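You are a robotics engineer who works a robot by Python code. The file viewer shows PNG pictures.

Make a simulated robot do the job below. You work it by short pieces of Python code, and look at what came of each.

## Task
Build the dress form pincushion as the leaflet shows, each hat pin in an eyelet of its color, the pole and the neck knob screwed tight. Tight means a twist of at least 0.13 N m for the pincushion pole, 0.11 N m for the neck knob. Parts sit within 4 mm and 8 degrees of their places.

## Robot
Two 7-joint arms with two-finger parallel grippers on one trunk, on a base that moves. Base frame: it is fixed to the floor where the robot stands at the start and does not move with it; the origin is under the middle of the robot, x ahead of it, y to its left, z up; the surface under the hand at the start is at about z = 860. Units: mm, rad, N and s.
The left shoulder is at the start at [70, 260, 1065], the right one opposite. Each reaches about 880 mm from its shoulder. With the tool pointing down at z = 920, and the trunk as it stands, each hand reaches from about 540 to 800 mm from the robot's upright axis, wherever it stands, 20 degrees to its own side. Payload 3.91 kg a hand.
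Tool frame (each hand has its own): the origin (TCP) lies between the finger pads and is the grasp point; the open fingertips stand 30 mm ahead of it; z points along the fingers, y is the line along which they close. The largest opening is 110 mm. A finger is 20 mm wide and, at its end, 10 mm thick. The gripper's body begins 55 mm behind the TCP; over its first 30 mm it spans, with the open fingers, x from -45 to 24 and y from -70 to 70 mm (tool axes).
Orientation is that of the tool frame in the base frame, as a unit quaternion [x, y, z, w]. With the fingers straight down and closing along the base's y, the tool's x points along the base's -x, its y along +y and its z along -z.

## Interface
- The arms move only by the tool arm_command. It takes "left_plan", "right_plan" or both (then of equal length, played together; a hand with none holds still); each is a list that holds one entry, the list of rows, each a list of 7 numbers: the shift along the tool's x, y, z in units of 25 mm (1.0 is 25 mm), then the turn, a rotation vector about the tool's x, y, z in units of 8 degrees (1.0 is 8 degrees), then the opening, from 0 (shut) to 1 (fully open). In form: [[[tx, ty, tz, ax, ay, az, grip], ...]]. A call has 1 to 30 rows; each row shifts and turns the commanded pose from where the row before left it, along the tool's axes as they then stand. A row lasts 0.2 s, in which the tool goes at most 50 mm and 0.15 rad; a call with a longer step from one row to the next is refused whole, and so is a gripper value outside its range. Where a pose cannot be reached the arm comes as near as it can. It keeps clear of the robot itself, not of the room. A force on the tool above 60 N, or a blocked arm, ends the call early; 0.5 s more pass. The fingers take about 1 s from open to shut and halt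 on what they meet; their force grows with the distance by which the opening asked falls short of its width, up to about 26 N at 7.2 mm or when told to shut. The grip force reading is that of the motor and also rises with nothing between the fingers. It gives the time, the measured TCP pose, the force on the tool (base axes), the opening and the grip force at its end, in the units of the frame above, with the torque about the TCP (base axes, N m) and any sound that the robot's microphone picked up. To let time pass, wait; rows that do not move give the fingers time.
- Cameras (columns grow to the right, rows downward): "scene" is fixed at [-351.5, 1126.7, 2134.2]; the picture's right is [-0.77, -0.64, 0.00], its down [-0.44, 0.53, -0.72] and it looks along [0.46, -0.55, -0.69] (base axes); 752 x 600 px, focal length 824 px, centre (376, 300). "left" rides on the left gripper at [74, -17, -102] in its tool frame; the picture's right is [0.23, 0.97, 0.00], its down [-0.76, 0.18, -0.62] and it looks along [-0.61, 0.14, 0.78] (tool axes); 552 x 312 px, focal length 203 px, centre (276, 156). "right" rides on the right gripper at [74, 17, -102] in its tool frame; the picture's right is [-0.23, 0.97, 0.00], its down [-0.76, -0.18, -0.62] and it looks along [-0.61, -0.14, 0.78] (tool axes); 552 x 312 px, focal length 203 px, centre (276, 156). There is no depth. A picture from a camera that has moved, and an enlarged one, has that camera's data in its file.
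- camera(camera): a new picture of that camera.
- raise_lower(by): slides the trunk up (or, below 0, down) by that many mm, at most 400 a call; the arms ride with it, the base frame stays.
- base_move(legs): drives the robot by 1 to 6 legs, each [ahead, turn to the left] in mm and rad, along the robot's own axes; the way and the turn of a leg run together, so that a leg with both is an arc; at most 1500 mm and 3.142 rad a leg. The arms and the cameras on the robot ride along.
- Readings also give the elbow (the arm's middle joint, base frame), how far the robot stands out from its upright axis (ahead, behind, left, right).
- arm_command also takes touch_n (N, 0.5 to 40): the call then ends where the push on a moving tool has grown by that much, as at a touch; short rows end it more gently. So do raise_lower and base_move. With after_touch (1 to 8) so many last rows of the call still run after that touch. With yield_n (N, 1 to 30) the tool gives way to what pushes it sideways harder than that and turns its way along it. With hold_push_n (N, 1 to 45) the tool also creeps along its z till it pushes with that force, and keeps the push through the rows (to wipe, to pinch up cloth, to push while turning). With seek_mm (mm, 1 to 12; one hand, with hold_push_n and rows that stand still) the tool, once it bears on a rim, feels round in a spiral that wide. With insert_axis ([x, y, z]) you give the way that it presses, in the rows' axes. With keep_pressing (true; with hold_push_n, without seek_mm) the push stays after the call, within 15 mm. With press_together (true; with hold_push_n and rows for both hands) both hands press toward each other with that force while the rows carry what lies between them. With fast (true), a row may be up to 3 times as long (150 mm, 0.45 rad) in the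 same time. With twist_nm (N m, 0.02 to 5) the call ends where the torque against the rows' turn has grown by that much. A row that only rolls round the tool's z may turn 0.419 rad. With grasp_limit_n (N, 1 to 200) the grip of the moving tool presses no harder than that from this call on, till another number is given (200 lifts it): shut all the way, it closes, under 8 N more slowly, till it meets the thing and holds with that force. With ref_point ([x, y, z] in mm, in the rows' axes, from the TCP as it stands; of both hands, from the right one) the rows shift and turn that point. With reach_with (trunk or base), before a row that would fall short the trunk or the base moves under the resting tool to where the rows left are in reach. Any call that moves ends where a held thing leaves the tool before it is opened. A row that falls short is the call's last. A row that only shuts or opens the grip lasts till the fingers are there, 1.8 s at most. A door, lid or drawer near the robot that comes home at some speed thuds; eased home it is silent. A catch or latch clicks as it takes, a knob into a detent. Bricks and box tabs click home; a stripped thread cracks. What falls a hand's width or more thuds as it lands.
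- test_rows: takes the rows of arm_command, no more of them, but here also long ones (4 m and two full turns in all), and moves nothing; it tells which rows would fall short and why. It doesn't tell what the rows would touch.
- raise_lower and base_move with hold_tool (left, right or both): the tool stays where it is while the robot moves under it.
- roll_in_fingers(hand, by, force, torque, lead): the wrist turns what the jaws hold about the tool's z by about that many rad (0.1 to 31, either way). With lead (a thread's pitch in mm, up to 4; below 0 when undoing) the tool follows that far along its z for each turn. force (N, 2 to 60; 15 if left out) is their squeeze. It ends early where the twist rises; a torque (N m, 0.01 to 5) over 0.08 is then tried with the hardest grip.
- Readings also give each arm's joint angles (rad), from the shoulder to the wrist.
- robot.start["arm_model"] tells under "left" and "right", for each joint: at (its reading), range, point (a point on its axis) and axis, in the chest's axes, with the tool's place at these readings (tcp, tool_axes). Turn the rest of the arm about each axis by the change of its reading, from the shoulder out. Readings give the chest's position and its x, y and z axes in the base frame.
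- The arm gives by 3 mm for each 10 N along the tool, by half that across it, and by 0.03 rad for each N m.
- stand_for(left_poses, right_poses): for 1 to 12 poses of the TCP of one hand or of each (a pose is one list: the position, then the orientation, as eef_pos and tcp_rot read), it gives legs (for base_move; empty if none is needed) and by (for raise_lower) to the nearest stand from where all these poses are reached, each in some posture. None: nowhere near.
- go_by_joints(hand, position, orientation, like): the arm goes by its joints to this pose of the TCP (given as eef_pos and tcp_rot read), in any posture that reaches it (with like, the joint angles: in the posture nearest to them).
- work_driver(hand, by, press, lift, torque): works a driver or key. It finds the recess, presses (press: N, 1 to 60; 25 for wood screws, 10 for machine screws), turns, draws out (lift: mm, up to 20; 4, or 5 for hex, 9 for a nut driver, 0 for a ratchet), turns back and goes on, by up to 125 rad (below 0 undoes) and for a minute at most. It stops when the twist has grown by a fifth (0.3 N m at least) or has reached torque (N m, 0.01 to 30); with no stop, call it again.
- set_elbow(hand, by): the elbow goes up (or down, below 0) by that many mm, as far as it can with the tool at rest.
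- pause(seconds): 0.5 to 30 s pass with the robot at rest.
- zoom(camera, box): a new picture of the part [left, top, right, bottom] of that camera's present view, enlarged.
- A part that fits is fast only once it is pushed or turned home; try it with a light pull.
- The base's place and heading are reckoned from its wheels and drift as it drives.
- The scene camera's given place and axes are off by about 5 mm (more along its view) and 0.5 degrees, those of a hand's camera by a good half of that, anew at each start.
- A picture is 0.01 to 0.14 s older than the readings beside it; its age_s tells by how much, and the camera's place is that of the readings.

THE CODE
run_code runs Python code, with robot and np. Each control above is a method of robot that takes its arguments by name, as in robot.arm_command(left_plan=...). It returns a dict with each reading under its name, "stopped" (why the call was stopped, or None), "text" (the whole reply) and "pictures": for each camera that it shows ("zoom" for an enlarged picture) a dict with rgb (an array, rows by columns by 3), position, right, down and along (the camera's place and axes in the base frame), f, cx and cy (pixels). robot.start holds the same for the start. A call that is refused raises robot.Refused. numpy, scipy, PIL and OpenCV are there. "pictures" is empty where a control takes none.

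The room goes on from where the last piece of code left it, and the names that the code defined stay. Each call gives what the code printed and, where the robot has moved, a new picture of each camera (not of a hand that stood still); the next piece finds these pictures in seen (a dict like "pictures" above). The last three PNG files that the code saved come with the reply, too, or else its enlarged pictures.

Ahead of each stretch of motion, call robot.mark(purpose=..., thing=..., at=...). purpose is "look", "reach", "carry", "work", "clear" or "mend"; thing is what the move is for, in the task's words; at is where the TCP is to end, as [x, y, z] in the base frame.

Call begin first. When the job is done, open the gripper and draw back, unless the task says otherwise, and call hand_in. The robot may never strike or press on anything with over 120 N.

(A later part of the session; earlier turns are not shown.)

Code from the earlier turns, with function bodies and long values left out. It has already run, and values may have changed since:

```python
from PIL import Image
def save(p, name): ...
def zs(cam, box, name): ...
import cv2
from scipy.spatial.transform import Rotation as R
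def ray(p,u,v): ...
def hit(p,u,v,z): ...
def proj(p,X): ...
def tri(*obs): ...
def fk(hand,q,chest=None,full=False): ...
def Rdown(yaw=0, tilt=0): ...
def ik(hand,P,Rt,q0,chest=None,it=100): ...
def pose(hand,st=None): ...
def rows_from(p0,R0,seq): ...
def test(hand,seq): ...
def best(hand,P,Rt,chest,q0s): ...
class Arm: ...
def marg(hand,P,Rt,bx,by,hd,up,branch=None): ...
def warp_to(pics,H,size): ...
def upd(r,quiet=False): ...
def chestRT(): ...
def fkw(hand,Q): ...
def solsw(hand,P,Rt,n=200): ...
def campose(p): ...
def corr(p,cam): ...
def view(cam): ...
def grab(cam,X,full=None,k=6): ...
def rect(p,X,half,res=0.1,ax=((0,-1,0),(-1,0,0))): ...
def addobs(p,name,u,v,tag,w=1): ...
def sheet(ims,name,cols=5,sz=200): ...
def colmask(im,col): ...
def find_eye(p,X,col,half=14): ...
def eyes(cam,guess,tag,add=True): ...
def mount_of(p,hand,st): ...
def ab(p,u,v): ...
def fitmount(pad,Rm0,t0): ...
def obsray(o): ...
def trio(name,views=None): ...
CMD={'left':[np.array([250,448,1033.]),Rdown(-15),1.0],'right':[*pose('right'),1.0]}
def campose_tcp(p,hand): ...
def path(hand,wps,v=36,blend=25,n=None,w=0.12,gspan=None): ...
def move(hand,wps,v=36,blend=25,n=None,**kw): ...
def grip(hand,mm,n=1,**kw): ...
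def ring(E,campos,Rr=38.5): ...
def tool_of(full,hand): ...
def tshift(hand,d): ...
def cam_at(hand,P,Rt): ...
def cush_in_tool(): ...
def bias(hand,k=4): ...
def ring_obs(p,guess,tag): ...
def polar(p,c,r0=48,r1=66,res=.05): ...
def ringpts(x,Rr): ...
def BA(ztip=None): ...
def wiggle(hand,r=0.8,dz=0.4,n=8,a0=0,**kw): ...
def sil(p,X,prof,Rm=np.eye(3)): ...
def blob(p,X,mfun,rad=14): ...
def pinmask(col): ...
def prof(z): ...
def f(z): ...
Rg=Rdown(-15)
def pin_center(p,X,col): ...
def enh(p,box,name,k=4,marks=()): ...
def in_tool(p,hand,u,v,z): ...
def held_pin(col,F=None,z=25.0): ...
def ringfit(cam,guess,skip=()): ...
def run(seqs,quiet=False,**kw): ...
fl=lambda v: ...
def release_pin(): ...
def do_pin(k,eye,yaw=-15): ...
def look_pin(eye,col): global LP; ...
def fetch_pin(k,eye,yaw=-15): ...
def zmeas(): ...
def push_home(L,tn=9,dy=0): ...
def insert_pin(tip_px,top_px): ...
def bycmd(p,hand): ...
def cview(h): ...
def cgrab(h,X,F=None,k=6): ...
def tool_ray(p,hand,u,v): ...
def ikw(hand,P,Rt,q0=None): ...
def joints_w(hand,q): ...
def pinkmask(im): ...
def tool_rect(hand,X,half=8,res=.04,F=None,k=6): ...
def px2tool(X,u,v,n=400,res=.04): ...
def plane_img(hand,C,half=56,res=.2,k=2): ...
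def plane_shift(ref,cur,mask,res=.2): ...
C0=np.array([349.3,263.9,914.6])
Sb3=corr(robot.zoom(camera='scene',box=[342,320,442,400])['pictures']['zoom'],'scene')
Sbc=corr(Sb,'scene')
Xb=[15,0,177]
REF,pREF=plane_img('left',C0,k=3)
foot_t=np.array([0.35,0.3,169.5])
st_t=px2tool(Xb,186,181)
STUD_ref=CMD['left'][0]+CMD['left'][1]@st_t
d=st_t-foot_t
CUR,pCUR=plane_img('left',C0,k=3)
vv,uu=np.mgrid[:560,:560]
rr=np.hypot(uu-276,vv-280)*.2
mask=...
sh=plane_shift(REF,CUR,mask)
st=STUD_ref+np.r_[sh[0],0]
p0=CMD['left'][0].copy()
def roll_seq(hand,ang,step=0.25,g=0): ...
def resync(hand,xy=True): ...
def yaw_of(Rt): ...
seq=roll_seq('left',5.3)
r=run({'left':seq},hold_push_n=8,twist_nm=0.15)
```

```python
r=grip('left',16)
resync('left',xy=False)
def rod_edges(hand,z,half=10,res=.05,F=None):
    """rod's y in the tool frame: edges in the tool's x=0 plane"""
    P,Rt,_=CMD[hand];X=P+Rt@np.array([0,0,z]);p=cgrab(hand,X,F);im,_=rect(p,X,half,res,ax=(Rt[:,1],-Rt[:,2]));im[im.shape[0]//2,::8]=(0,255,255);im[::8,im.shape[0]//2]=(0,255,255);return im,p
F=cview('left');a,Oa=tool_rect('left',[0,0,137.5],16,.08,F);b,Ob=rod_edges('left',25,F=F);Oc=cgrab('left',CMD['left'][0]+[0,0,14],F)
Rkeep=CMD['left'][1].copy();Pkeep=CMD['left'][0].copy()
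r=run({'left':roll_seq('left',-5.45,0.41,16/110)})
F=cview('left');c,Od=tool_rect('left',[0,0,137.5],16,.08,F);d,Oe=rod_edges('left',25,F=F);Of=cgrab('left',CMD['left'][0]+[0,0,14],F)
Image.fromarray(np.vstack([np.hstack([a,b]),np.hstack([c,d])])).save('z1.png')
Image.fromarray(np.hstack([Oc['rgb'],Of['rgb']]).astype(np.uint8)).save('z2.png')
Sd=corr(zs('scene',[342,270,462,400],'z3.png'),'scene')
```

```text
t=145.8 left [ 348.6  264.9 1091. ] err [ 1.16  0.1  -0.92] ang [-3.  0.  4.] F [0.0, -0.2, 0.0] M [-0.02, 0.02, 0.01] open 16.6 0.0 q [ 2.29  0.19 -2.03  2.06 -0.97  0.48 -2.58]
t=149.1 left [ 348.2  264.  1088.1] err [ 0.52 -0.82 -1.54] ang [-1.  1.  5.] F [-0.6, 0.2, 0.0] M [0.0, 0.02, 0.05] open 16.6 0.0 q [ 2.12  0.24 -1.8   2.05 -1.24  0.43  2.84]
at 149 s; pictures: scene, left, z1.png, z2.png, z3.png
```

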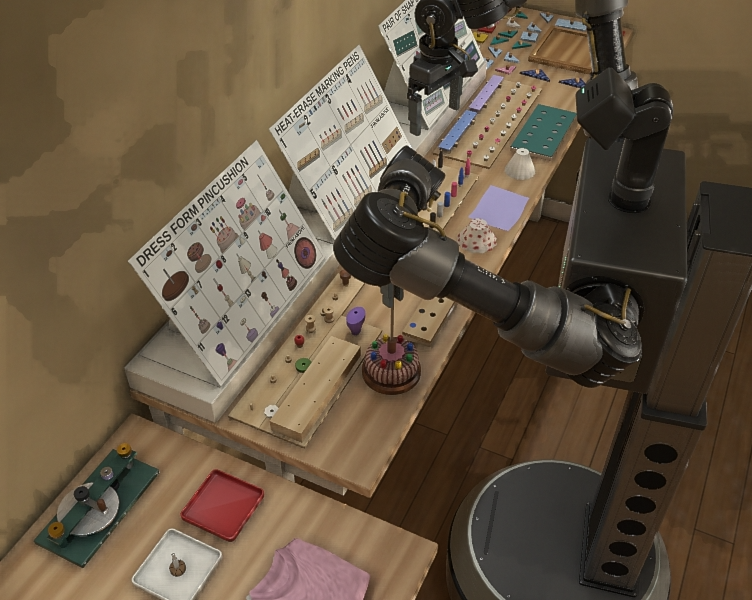

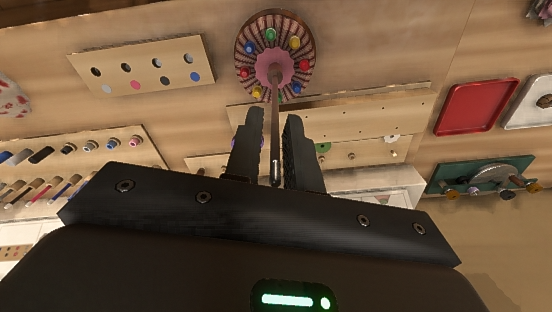

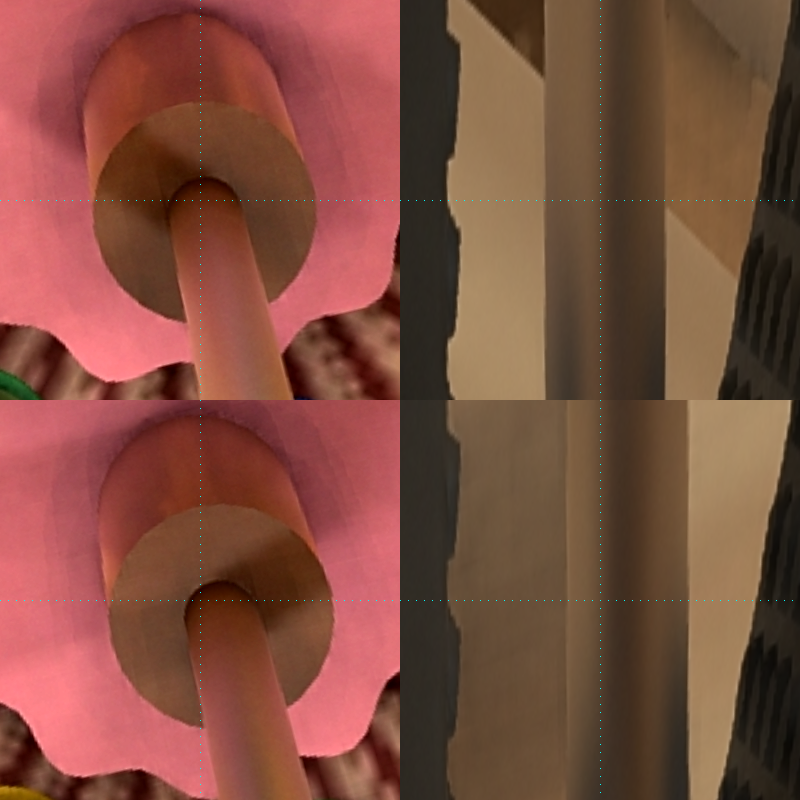

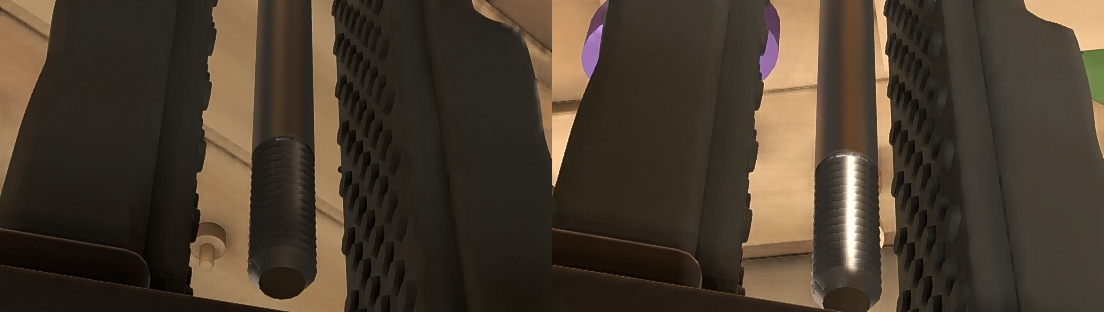

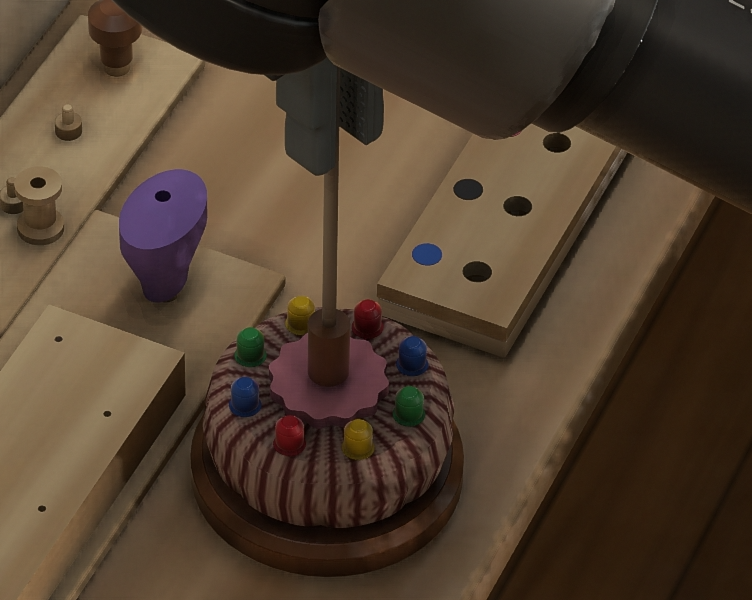

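```python
resync('left',xy=False)
r=run({'left':[(tshift('left',[-0.4,1.3,0]),CMD['left'][1],14/110)]},quiet=True)
r=grip('left',0)
y0=yaw_of(pose('left')[1])
r=run({'left':roll_seq('left',5.5,0.22)},hold_push_n=8,twist_nm=0.15)
print('turned',(y0-yaw_of(pose('left')[1]))%360, r['stopped'])
Sd=corr(zs('scene',[342,320,442,400],'z2.png'),'scene')
```

```text
t=151.3 left [ 349.4  264.2 1089.4] err [ 0.08 -1.3   0.73] ang [-1.  1. -2.] F [-0.4, -0.4, 0.0] M [-0.01, 0.02, 0.0] open 5.1 26.1 q [ 2.12  0.24 -1.8   2.05 -1.24  0.43  2.83]
t=156.8 left [ 348.4  265.2 1087.5] err [ 0.06 -0.19 -1.15] ang [-3. -1. -5.] F [0.3, 1.0, 9.9] M [-0.01, 0.13, 0.02] open 5.1 26.4 q [ 2.22  0.22 -1.95  2.06 -1.07  0.45 -2.65]
turned 315.1795819821512 None
at 157 s; pictures: scene, left, z2.png
```

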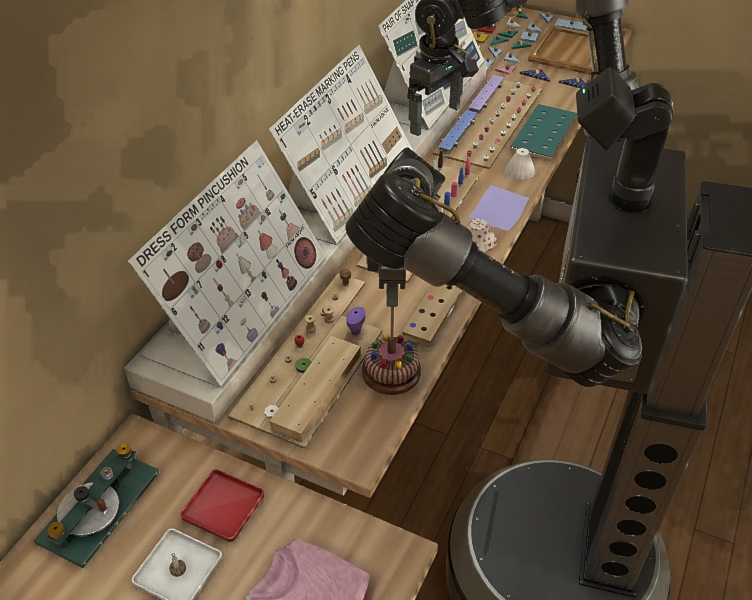

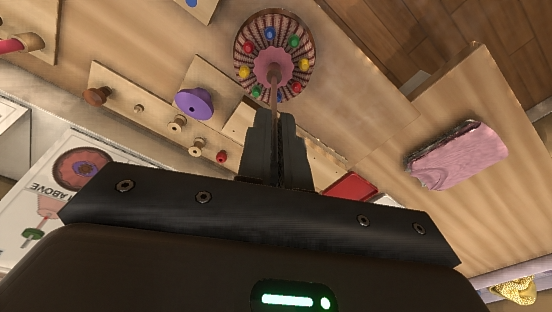

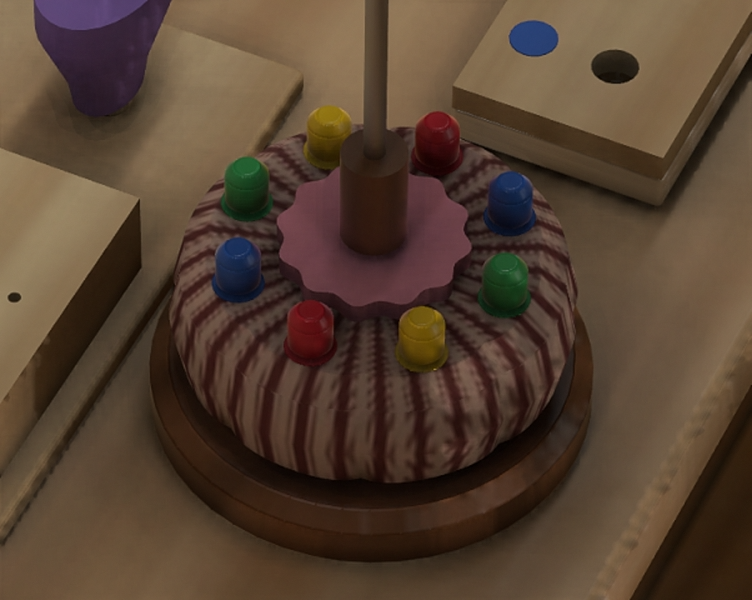

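```python
def rod_y(hand,z=25):
    im,p=rod_edges(hand,z);g=cv2.GaussianBlur(im[150:195].astype(np.float32),(0,0),1).mean(0);e=np.abs(np.gradient(g,axis=0)).sum(1)
    sc=[(e[i]+e[i+w],i+w/2) for w in range(116,126) for i in range(75,205)];c=max(sc)[1];return (c+.5-200)*.05,im
def back_stroke(hand,ang,up=0,open_mm=16):
    r=grip(hand,open_mm,quiet=True);resync(hand,xy=False)
    seq=roll_seq(hand,-ang,0.41,open_mm/110);seq=[(p+[0,0,up*min(1,(i+1)/4)],Rm,g) for i,(p,Rm,g) in enumerate(seq)]
    return run({hand:seq})
r=back_stroke('left',5.5,up=3)
yy,im=rod_y('left');print('rod y',yy);a,_=tool_rect('left',[0,0,135.5],16,.08);Image.fromarray(np.hstack([im,a])).save('z1.png')
assert abs(yy)<2.5
if abs(yy-.2)>.5: run({'left':[(tshift('left',[0,yy-.2,0]),CMD['left'][1],14/110)]},quiet=True)
r=grip('left',0)
y0=yaw_of(pose('left')[1])
r=run({'left':roll_seq('left',5.5,0.2)},hold_push_n=8,twist_nm=0.15)
print('turned',(y0-yaw_of(pose('left')[1]))%360, r['stopped'])
Sd=corr(zs('scene',[342,320,442,400],'z2.png'),'scene')
```

```text
t=161.9 left [ 348.7  263.5 1085.4] err [ 0.1  -1.53 -2.56] ang [ 3. -1. -0.] F [0.8, 0.1, -0.6] M [-0.01, 0.0, 0.02] open 16.2 0.2 q [ 2.14  0.24 -1.84  2.06 -1.2   0.43  2.84]
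rod y 0.4
t=162.7 left [ 348.2  263.7 1085.3] err [-0.35 -1.04 -2.54] ang [ 1.  0. -2.] F [0.9, 1.0, 0.7] M [-0.09, -0.01, 0.01] open 5.4 25.9 q [ 2.14  0.24 -1.84  2.06 -1.2   0.43  2.84]
t=168.8 left [ 348.8  263.8 1085.4] err [-0.3  -1.62 -3.13] ang [-1. -0. -1.] F [0.8, 1.0, 7.2] M [-0.01, 0.04, 0.01] open 5.4 26.2 q [ 2.24  0.21 -1.99  2.07 -1.03  0.45 -2.64]
  resync left
turned 315.14816677199735 None
at 169 s; pictures: scene, z1.png, z2.png
```

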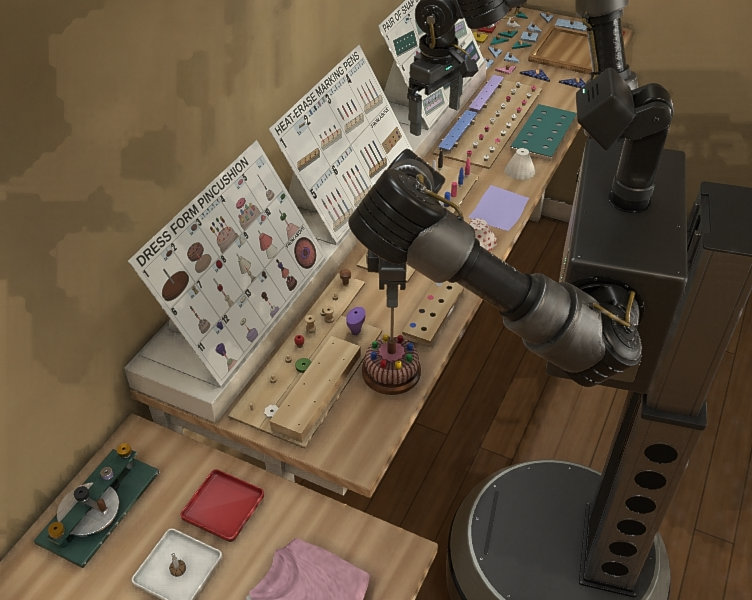

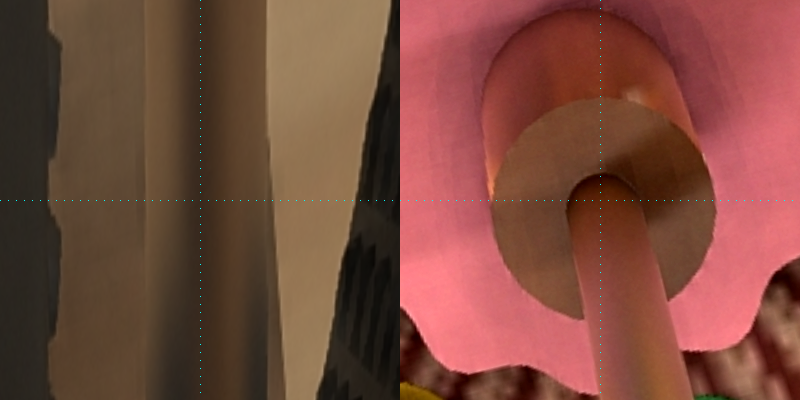

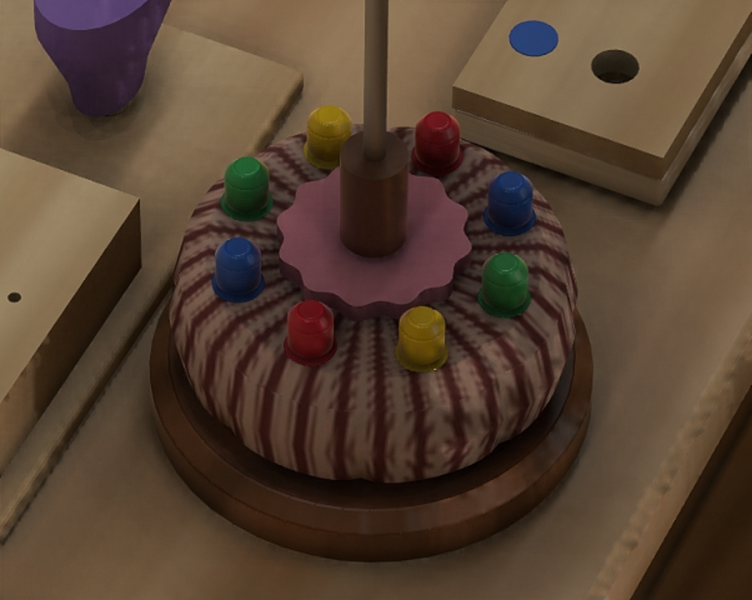

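```python
r=back_stroke('left',5.5,up=6)
yy,im=rod_y('left');print('rod y',yy)
assert abs(yy)<2.5
if abs(yy-.2)>.5: run({'left':[(tshift('left',[0,yy-.2,0]),CMD['left'][1],14/110)]},quiet=True)
r=grip('left',0)
y0=yaw_of(pose('left')[1])
r=run({'left':roll_seq('left',5.5,0.19)},hold_push_n=8,twist_nm=0.15)
print('turned',(y0-yaw_of(pose('left')[1]))%360, r['stopped'])
Sd=corr(zs('scene',[342,320,442,400],'z2.png'),'scene')
```

```text
t=173.3 left [ 348.2  265.1 1088. ] err [ 0.41  0.7  -2.76] ang [1. 2. 2.] F [0.2, 0.2, -0.7] M [-0.01, 0.01, 0.0] open 16.1 0.0 q [ 2.13  0.24 -1.81  2.05 -1.23  0.43  2.83]
rod y -0.2
t=174.1 left [ 348.3  264.6 1088. ] err [ 0.18  0.41 -2.97] ang [1. 0. 0.] F [0.5, -0.4, 0.3] M [-0.06, 0.01, 0.02] open 5.2 25.9 q [ 2.13  0.24 -1.81  2.05 -1.23  0.43  2.83]
t=180.5 left [ 348.1  264.4 1087.6] err [ 0.04  0.73 -3.43] ang [-0. -1.  4.] F [0.7, 0.5, 7.4] M [0.0, 0.06, 0.03] open 5.2 25.8 q [ 2.23  0.21 -1.96  2.06 -1.06  0.45 -2.65]
  resync left
turned 314.9317543478856 None
at 180 s; pictures: scene, z2.png
```

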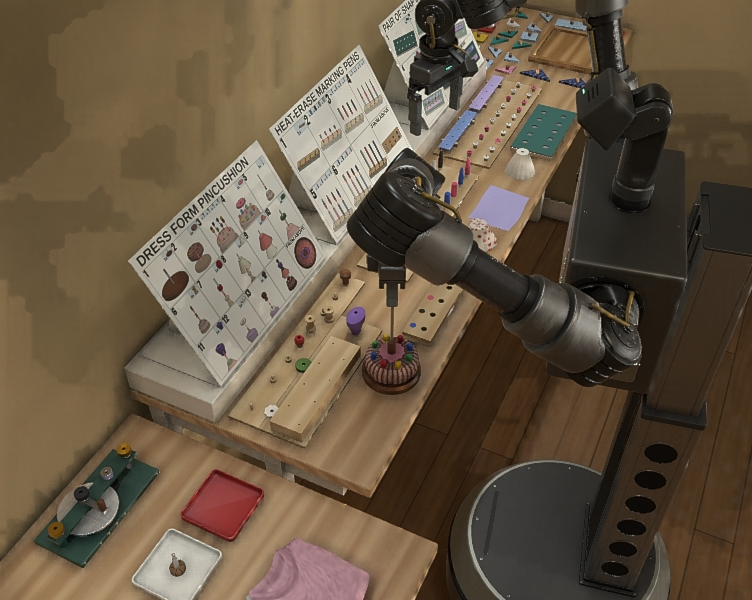

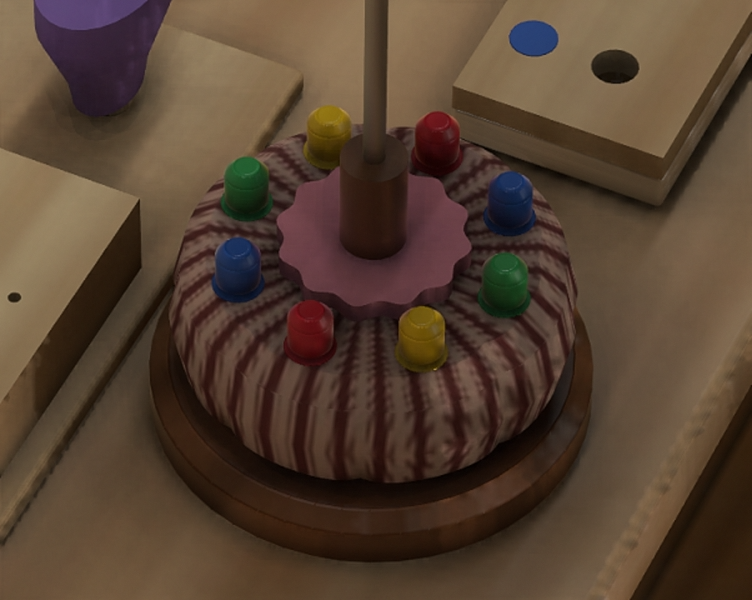

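```python
r=back_stroke('left',5.5,up=4)
yy,im=rod_y('left');print('rod y',yy)
assert abs(yy)<2.5
if abs(yy-.2)>.5: run({'left':[(tshift('left',[0,yy-.2,0]),CMD['left'][1],14/110)]},quiet=True)
r=grip('left',0)
y0=yaw_of(pose('left')[1])
r=run({'left':roll_seq('left',5.5,0.19)},hold_push_n=8,twist_nm=0.15)
print('turned',(y0-yaw_of(pose('left')[1]))%360, r['stopped'])
Sd=corr(zs('scene',[342,320,442,400],'z2.png'),'scene')
```

```text
t=184.8 left [ 349.7  264.4 1088.1] err [ 1.12 -0.04 -2.79] ang [-1.  3. -3.] F [-0.2, 0.1, 0.1] M [0.01, 0.0, 0.03] open 16.1 0.0 q [ 2.13  0.24 -1.82  2.05 -1.22  0.44  2.83]
rod y 0.625
t=185.4 left [ 350.   264.2 1087.8] err [ 1.51 -0.32 -3.7 ] ang [-2.  3. -2.] F [-0.2, -0.8, 1.0] M [0.02, -0.01, -0.01] open 4.9 26.3 q [ 2.13  0.24 -1.82  2.05 -1.22  0.43  2.83]
  resync left
t=191.7 left [ 348.6  264.6 1085.2] err [-1.24  0.65 -2.12] ang [ 1. -1. -2.] F [-0.7, 0.4, 7.5] M [-0.03, 0.04, 0.06] open 4.9 26.1 q [ 2.23  0.21 -1.97  2.06 -1.04  0.46 -2.65]
turned 315.2688107367201 None
at 192 s; pictures: scene, z2.png
```

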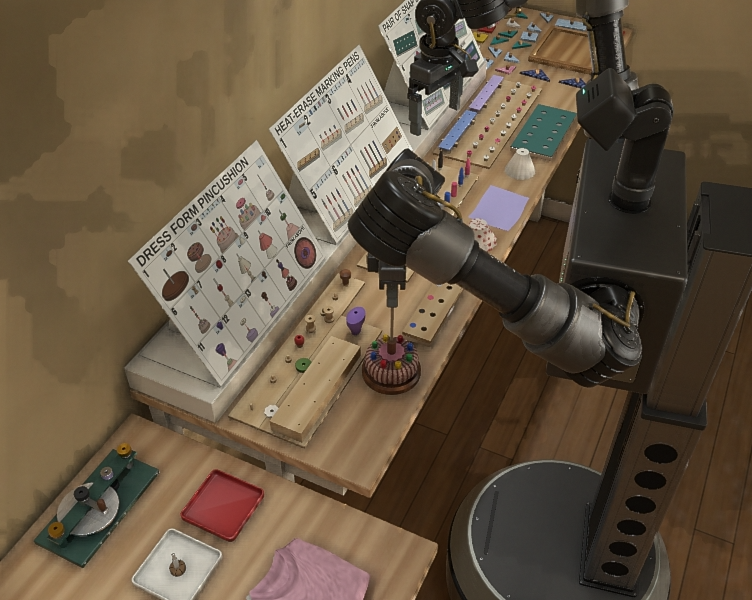

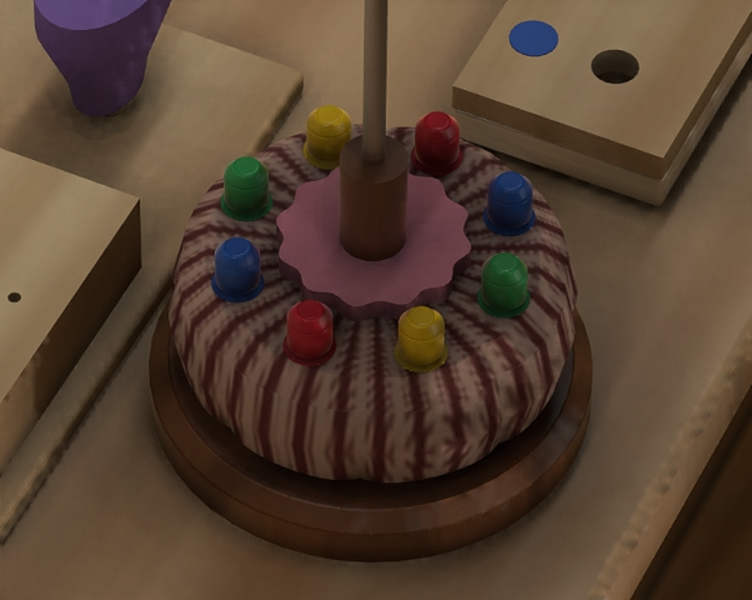

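```python
def unwrap(p,c,r0,r1,res=.1):
    return polar(p,c,r0,r1,res)
Sb3c=corr(Sb3['raw'],'scene')
c_old=hit(Sbc,377,126.5,934.9);print(c_old)
a=unwrap(Sb3c,[c_old[0],c_old[1],914.6],28,75,.2);b=unwrap(Sd,[c_old[0]+.5,c_old[1]+.5,914.6],28,75,.2)
Image.fromarray(np.clip(np.vstack([a,b,np.roll(b,360,1)])*1.7,0,255).astype(np.uint8)).resize((1440,1410)).save('z1.png')
r=robot.pause(seconds=0.5);print(r['left_moment'],r['left_ft_force'])
```

```text
[349.7  263.39 934.9 ]
[0.02, 0.05, 0.06] [-0.4, -0.5, 7.4]
at 192 s; pictures: scene, z1.png
```

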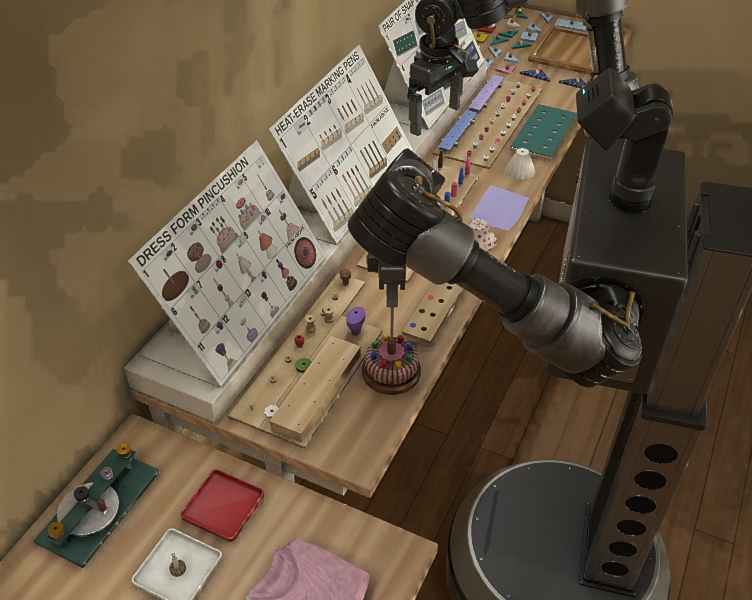

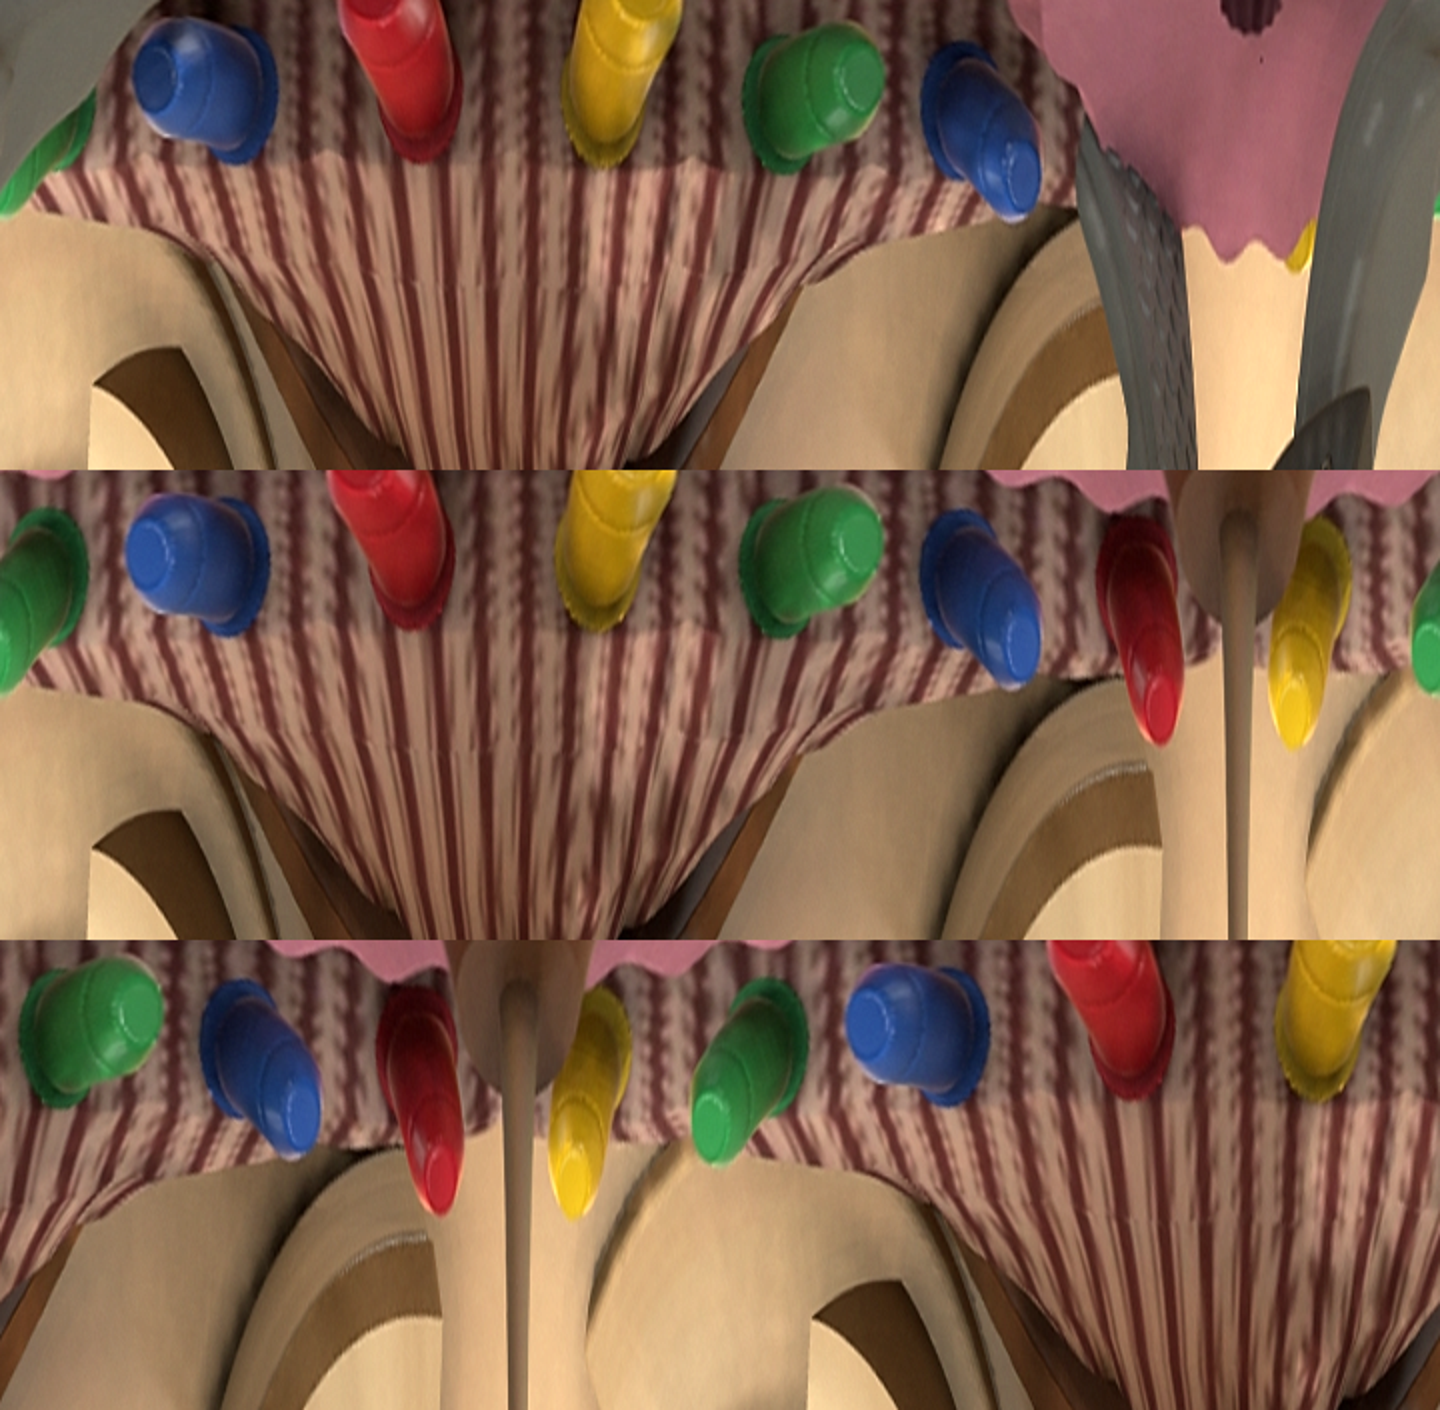

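```python
Sd2=corr(robot.zoom(camera='scene',box=[342,320,442,400])['pictures']['zoom'],'scene')
f_=lambda p:np.clip(np.asarray(p['rgb']).astype(float)[380:575,140:610]*2.4,0,255).astype(np.uint8)
Image.fromarray(cv2.resize(np.vstack([f_(Sb3),f_(Sd),f_(Sd2)]),None,fx=2,fy=2,interpolation=cv2.INTER_CUBIC)).save('z1.png')
CUR,pCUR=plane_img('left',C0,k=3);Image.fromarray(np.clip(np.hstack([REF,CUR])*1.5,0,255).astype(np.uint8)).save('z2.png')
```

```text
at 192 s; pictures: z1.png, z2.png
```

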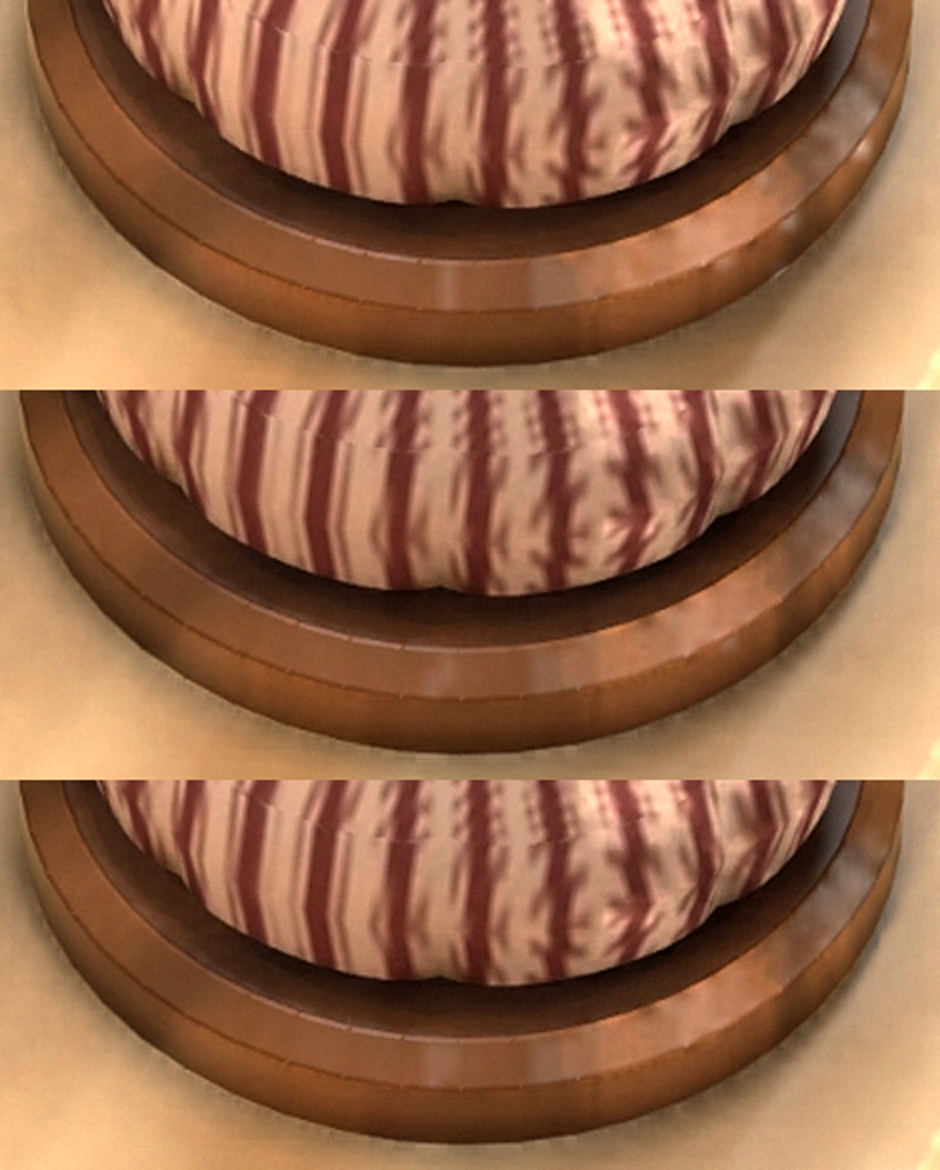

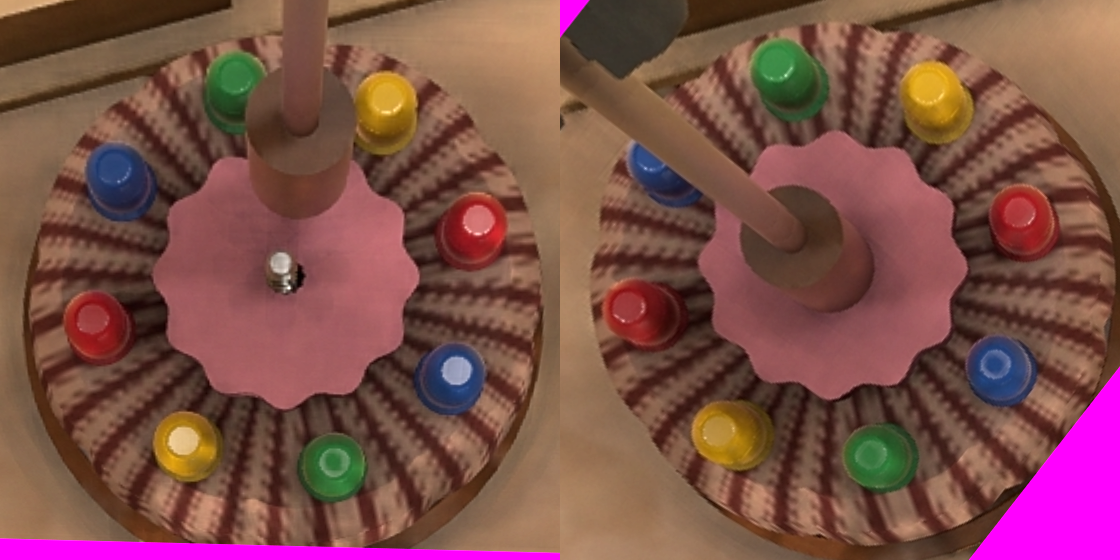

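```python
def blk(hand='left'):
    a,_=tool_rect(hand,[0,0,133],14,.07);return a
ims=[blk()]
for i in range(2):
    seq=roll_seq('left',0.15,0.075);seq+= [seq[-1]]*3
    r=run({'left':seq},twist_nm=0.12);ims.append(blk())
Image.fromarray(np.hstack(ims)).save('z1.png')
```

```text
t=193.3 left [ 348.5  264.5 1085.1] err [-1.79 -0.14 -1.68] ang [ 0. -2. -2.] F [-0.1, 0.7, 7.5] M [-0.01, 0.03, 0.01] open 5.1 26.2 q [ 2.24  0.21 -1.98  2.06 -1.04  0.46 -2.79]
t=194.4 left [ 348.4  264.4 1085. ] err [-1.59 -0.04 -1.85] ang [ 4. -6. -5.] F [-0.6, 2.4, 7.6] M [0.0, 0.0, 0.04] open 5.0 26.1 q [ 2.24  0.21 -1.98  2.07 -1.03  0.45 -2.94]
at 194 s; pictures: scene, left, z1.png
```

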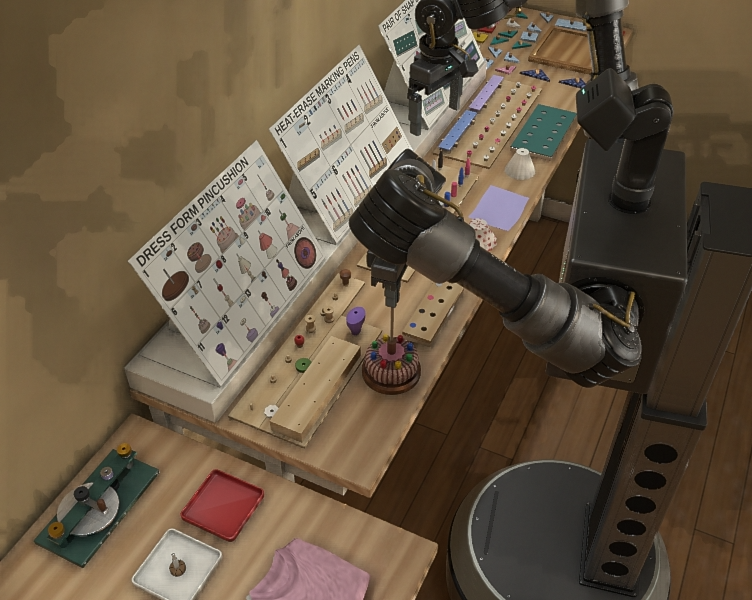

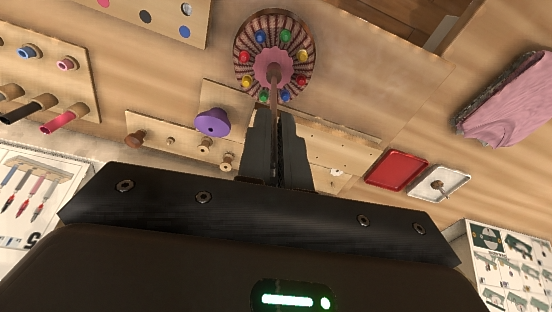

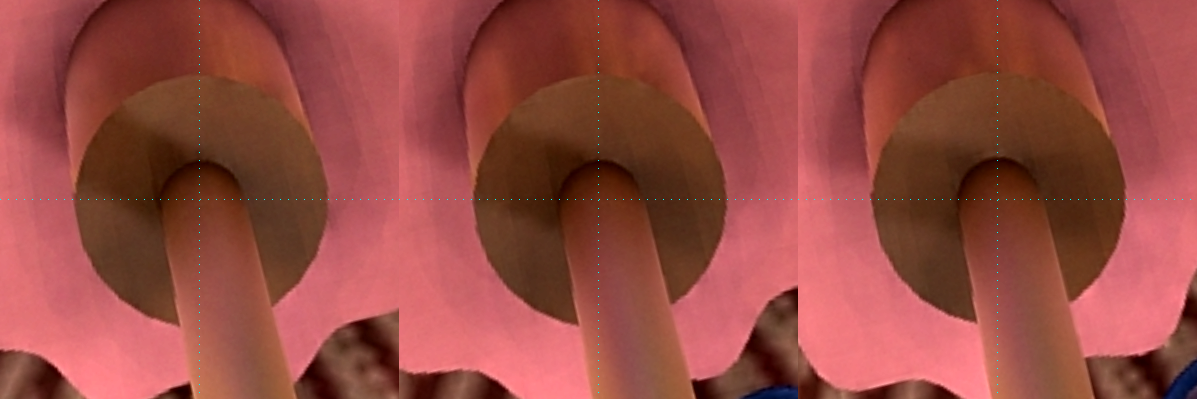

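```python
def blkzoom(): return corr(robot.zoom(camera='scene',box=[372,325,412,357])['pictures']['zoom'],'scene')
Z0=robot.zoom(camera='scene',box=[342,320,442,400])['pictures']['zoom']
r=back_stroke('left',5.75,up=4)
yy,im=rod_y('left');print('rod y',yy)
assert abs(yy)<2.5
if abs(yy-.2)>.5: run({'left':[(tshift('left',[0,yy-.2,0]),CMD['left'][1],14/110)]},quiet=True)
r=grip('left',0)
y0=yaw_of(pose('left')[1])
r=run({'left':roll_seq('left',5.5,0.19)},hold_push_n=8,twist_nm=0.13)
print('turned',(y0-yaw_of(pose('left')[1]))%360, r['stopped'])
Z1=robot.zoom(camera='scene',box=[342,320,442,400])['pictures']['zoom']
def cmp(ps,box=(270,110,480,330),k=3): return cv2.resize(np.hstack([np.clip(np.asarray(p['rgb']).astype(float)[box[1]:box[3],box[0]:box[2]]*2,0,255).astype(np.uint8) for p in ps]),None,fx=k,fy=k,interpolation=cv2.INTER_CUBIC)
Image.fromarray(cmp([Z0,Z1])).save('z1.png')
```

```text
t=199.1 left [ 349.   262.6 1087.1] err [-0.95 -0.69 -2.09] ang [ 3. -3. -2.] F [-1.0, 0.6, -0.3] M [-0.03, -0.02, -0.02] open 15.9 0.1 q [ 2.11  0.24 -1.79  2.05 -1.25  0.43  2.77]
rod y 3.0250000000000004
Traceback (most recent call last):
  File "code93", line 6, in <module>
    assert abs(yy)<2.5
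           ^^^^^^^^^^^
AssertionError
at 199 s; pictures: scene, left, 636_zoom.png, 643_zoom.png
```

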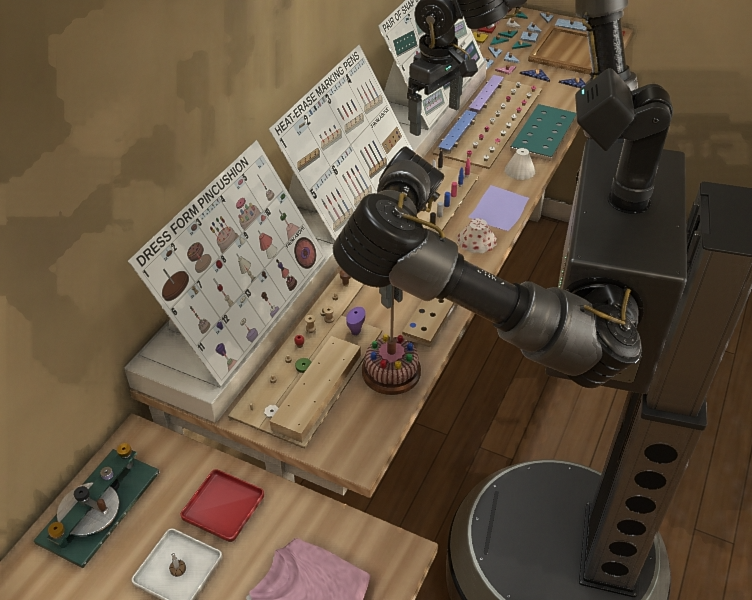

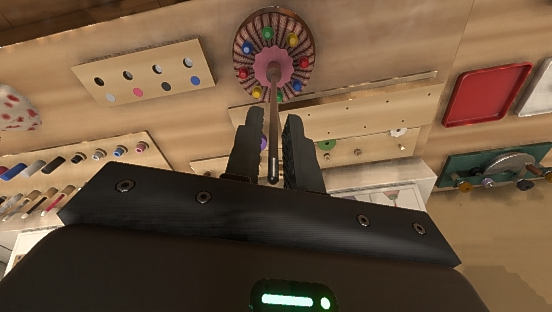

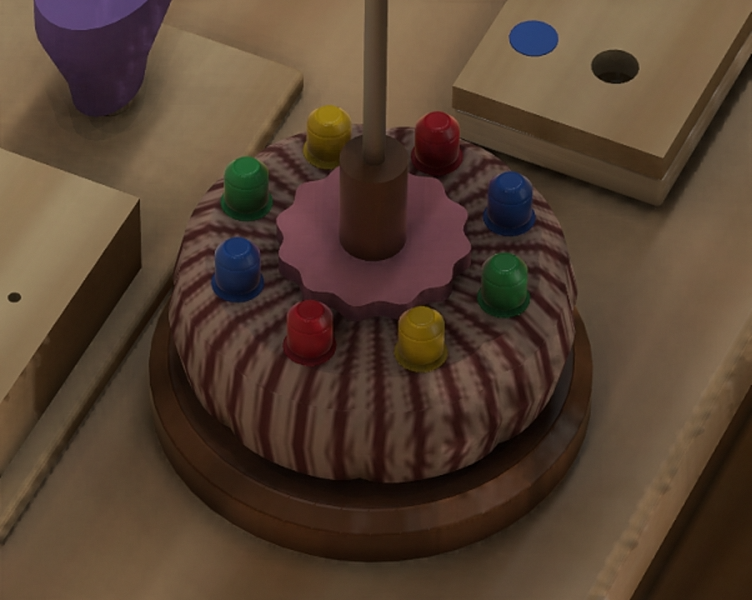

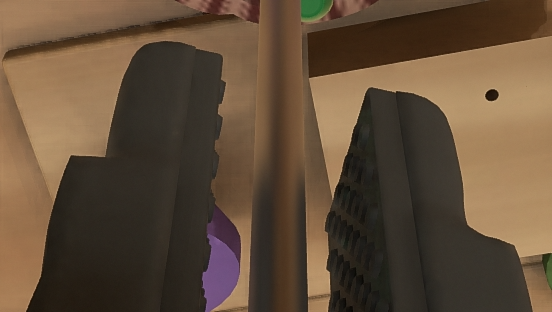

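```python
_,p=rod_edges('left',25);o,d=tool_ray(p,'left',279,156);X=o-d*o[0]/d[0];print(X)
if abs(X[1]-.2)>.5: run({'left':[(tshift('left',[0,X[1]-.2,0]),CMD['left'][1],14/110)]},quiet=True)
r=grip('left',0)
y0=yaw_of(pose('left')[1])
r=run({'left':roll_seq('left',5.5,0.19)},hold_push_n=8,twist_nm=0.13)
print('turned',(y0-yaw_of(pose('left')[1]))%360, r['stopped'])
Z1=robot.zoom(camera='scene',box=[342,320,442,400])['pictures']['zoom']
def cmp(ps,box=(270,110,480,330),k=3): return cv2.resize(np.hstack([np.clip(np.asarray(p['rgb']).astype(float)[box[1]:box[3],box[0]:box[2]]*2,0,255).astype(np.uint8) for p in ps]),None,fx=k,fy=k,interpolation=cv2.INTER_CUBIC)
Image.fromarray(cmp([Z0,Z1])).save('z1.png')
```

```text
[ 0.    0.19 26.35]
t=199.9 left [ 349.1  262.7 1087. ] err [-0.87 -0.57 -2.21] ang [ 3. -3. -4.] F [0.3, 0.1, -0.1] M [-0.08, 0.02, -0.01] open 4.9 26.4 q [ 2.11  0.24 -1.79  2.05 -1.24  0.43  2.77]
t=210.1 left [ 348.   263.4 1083.6] err [-1.92 -0.19 -6.14] ang [ 2. -4. -5.] F [-3.1, 0.2, 7.3] M [0.0, 0.01, 0.08] open 5.4 26.4 q [ 2.21  0.21 -1.95  2.06 -1.07  0.44 -2.7 ]
  resync left
turned 315.21173907340494 None
at 210 s; pictures: scene, left, z1.png
```

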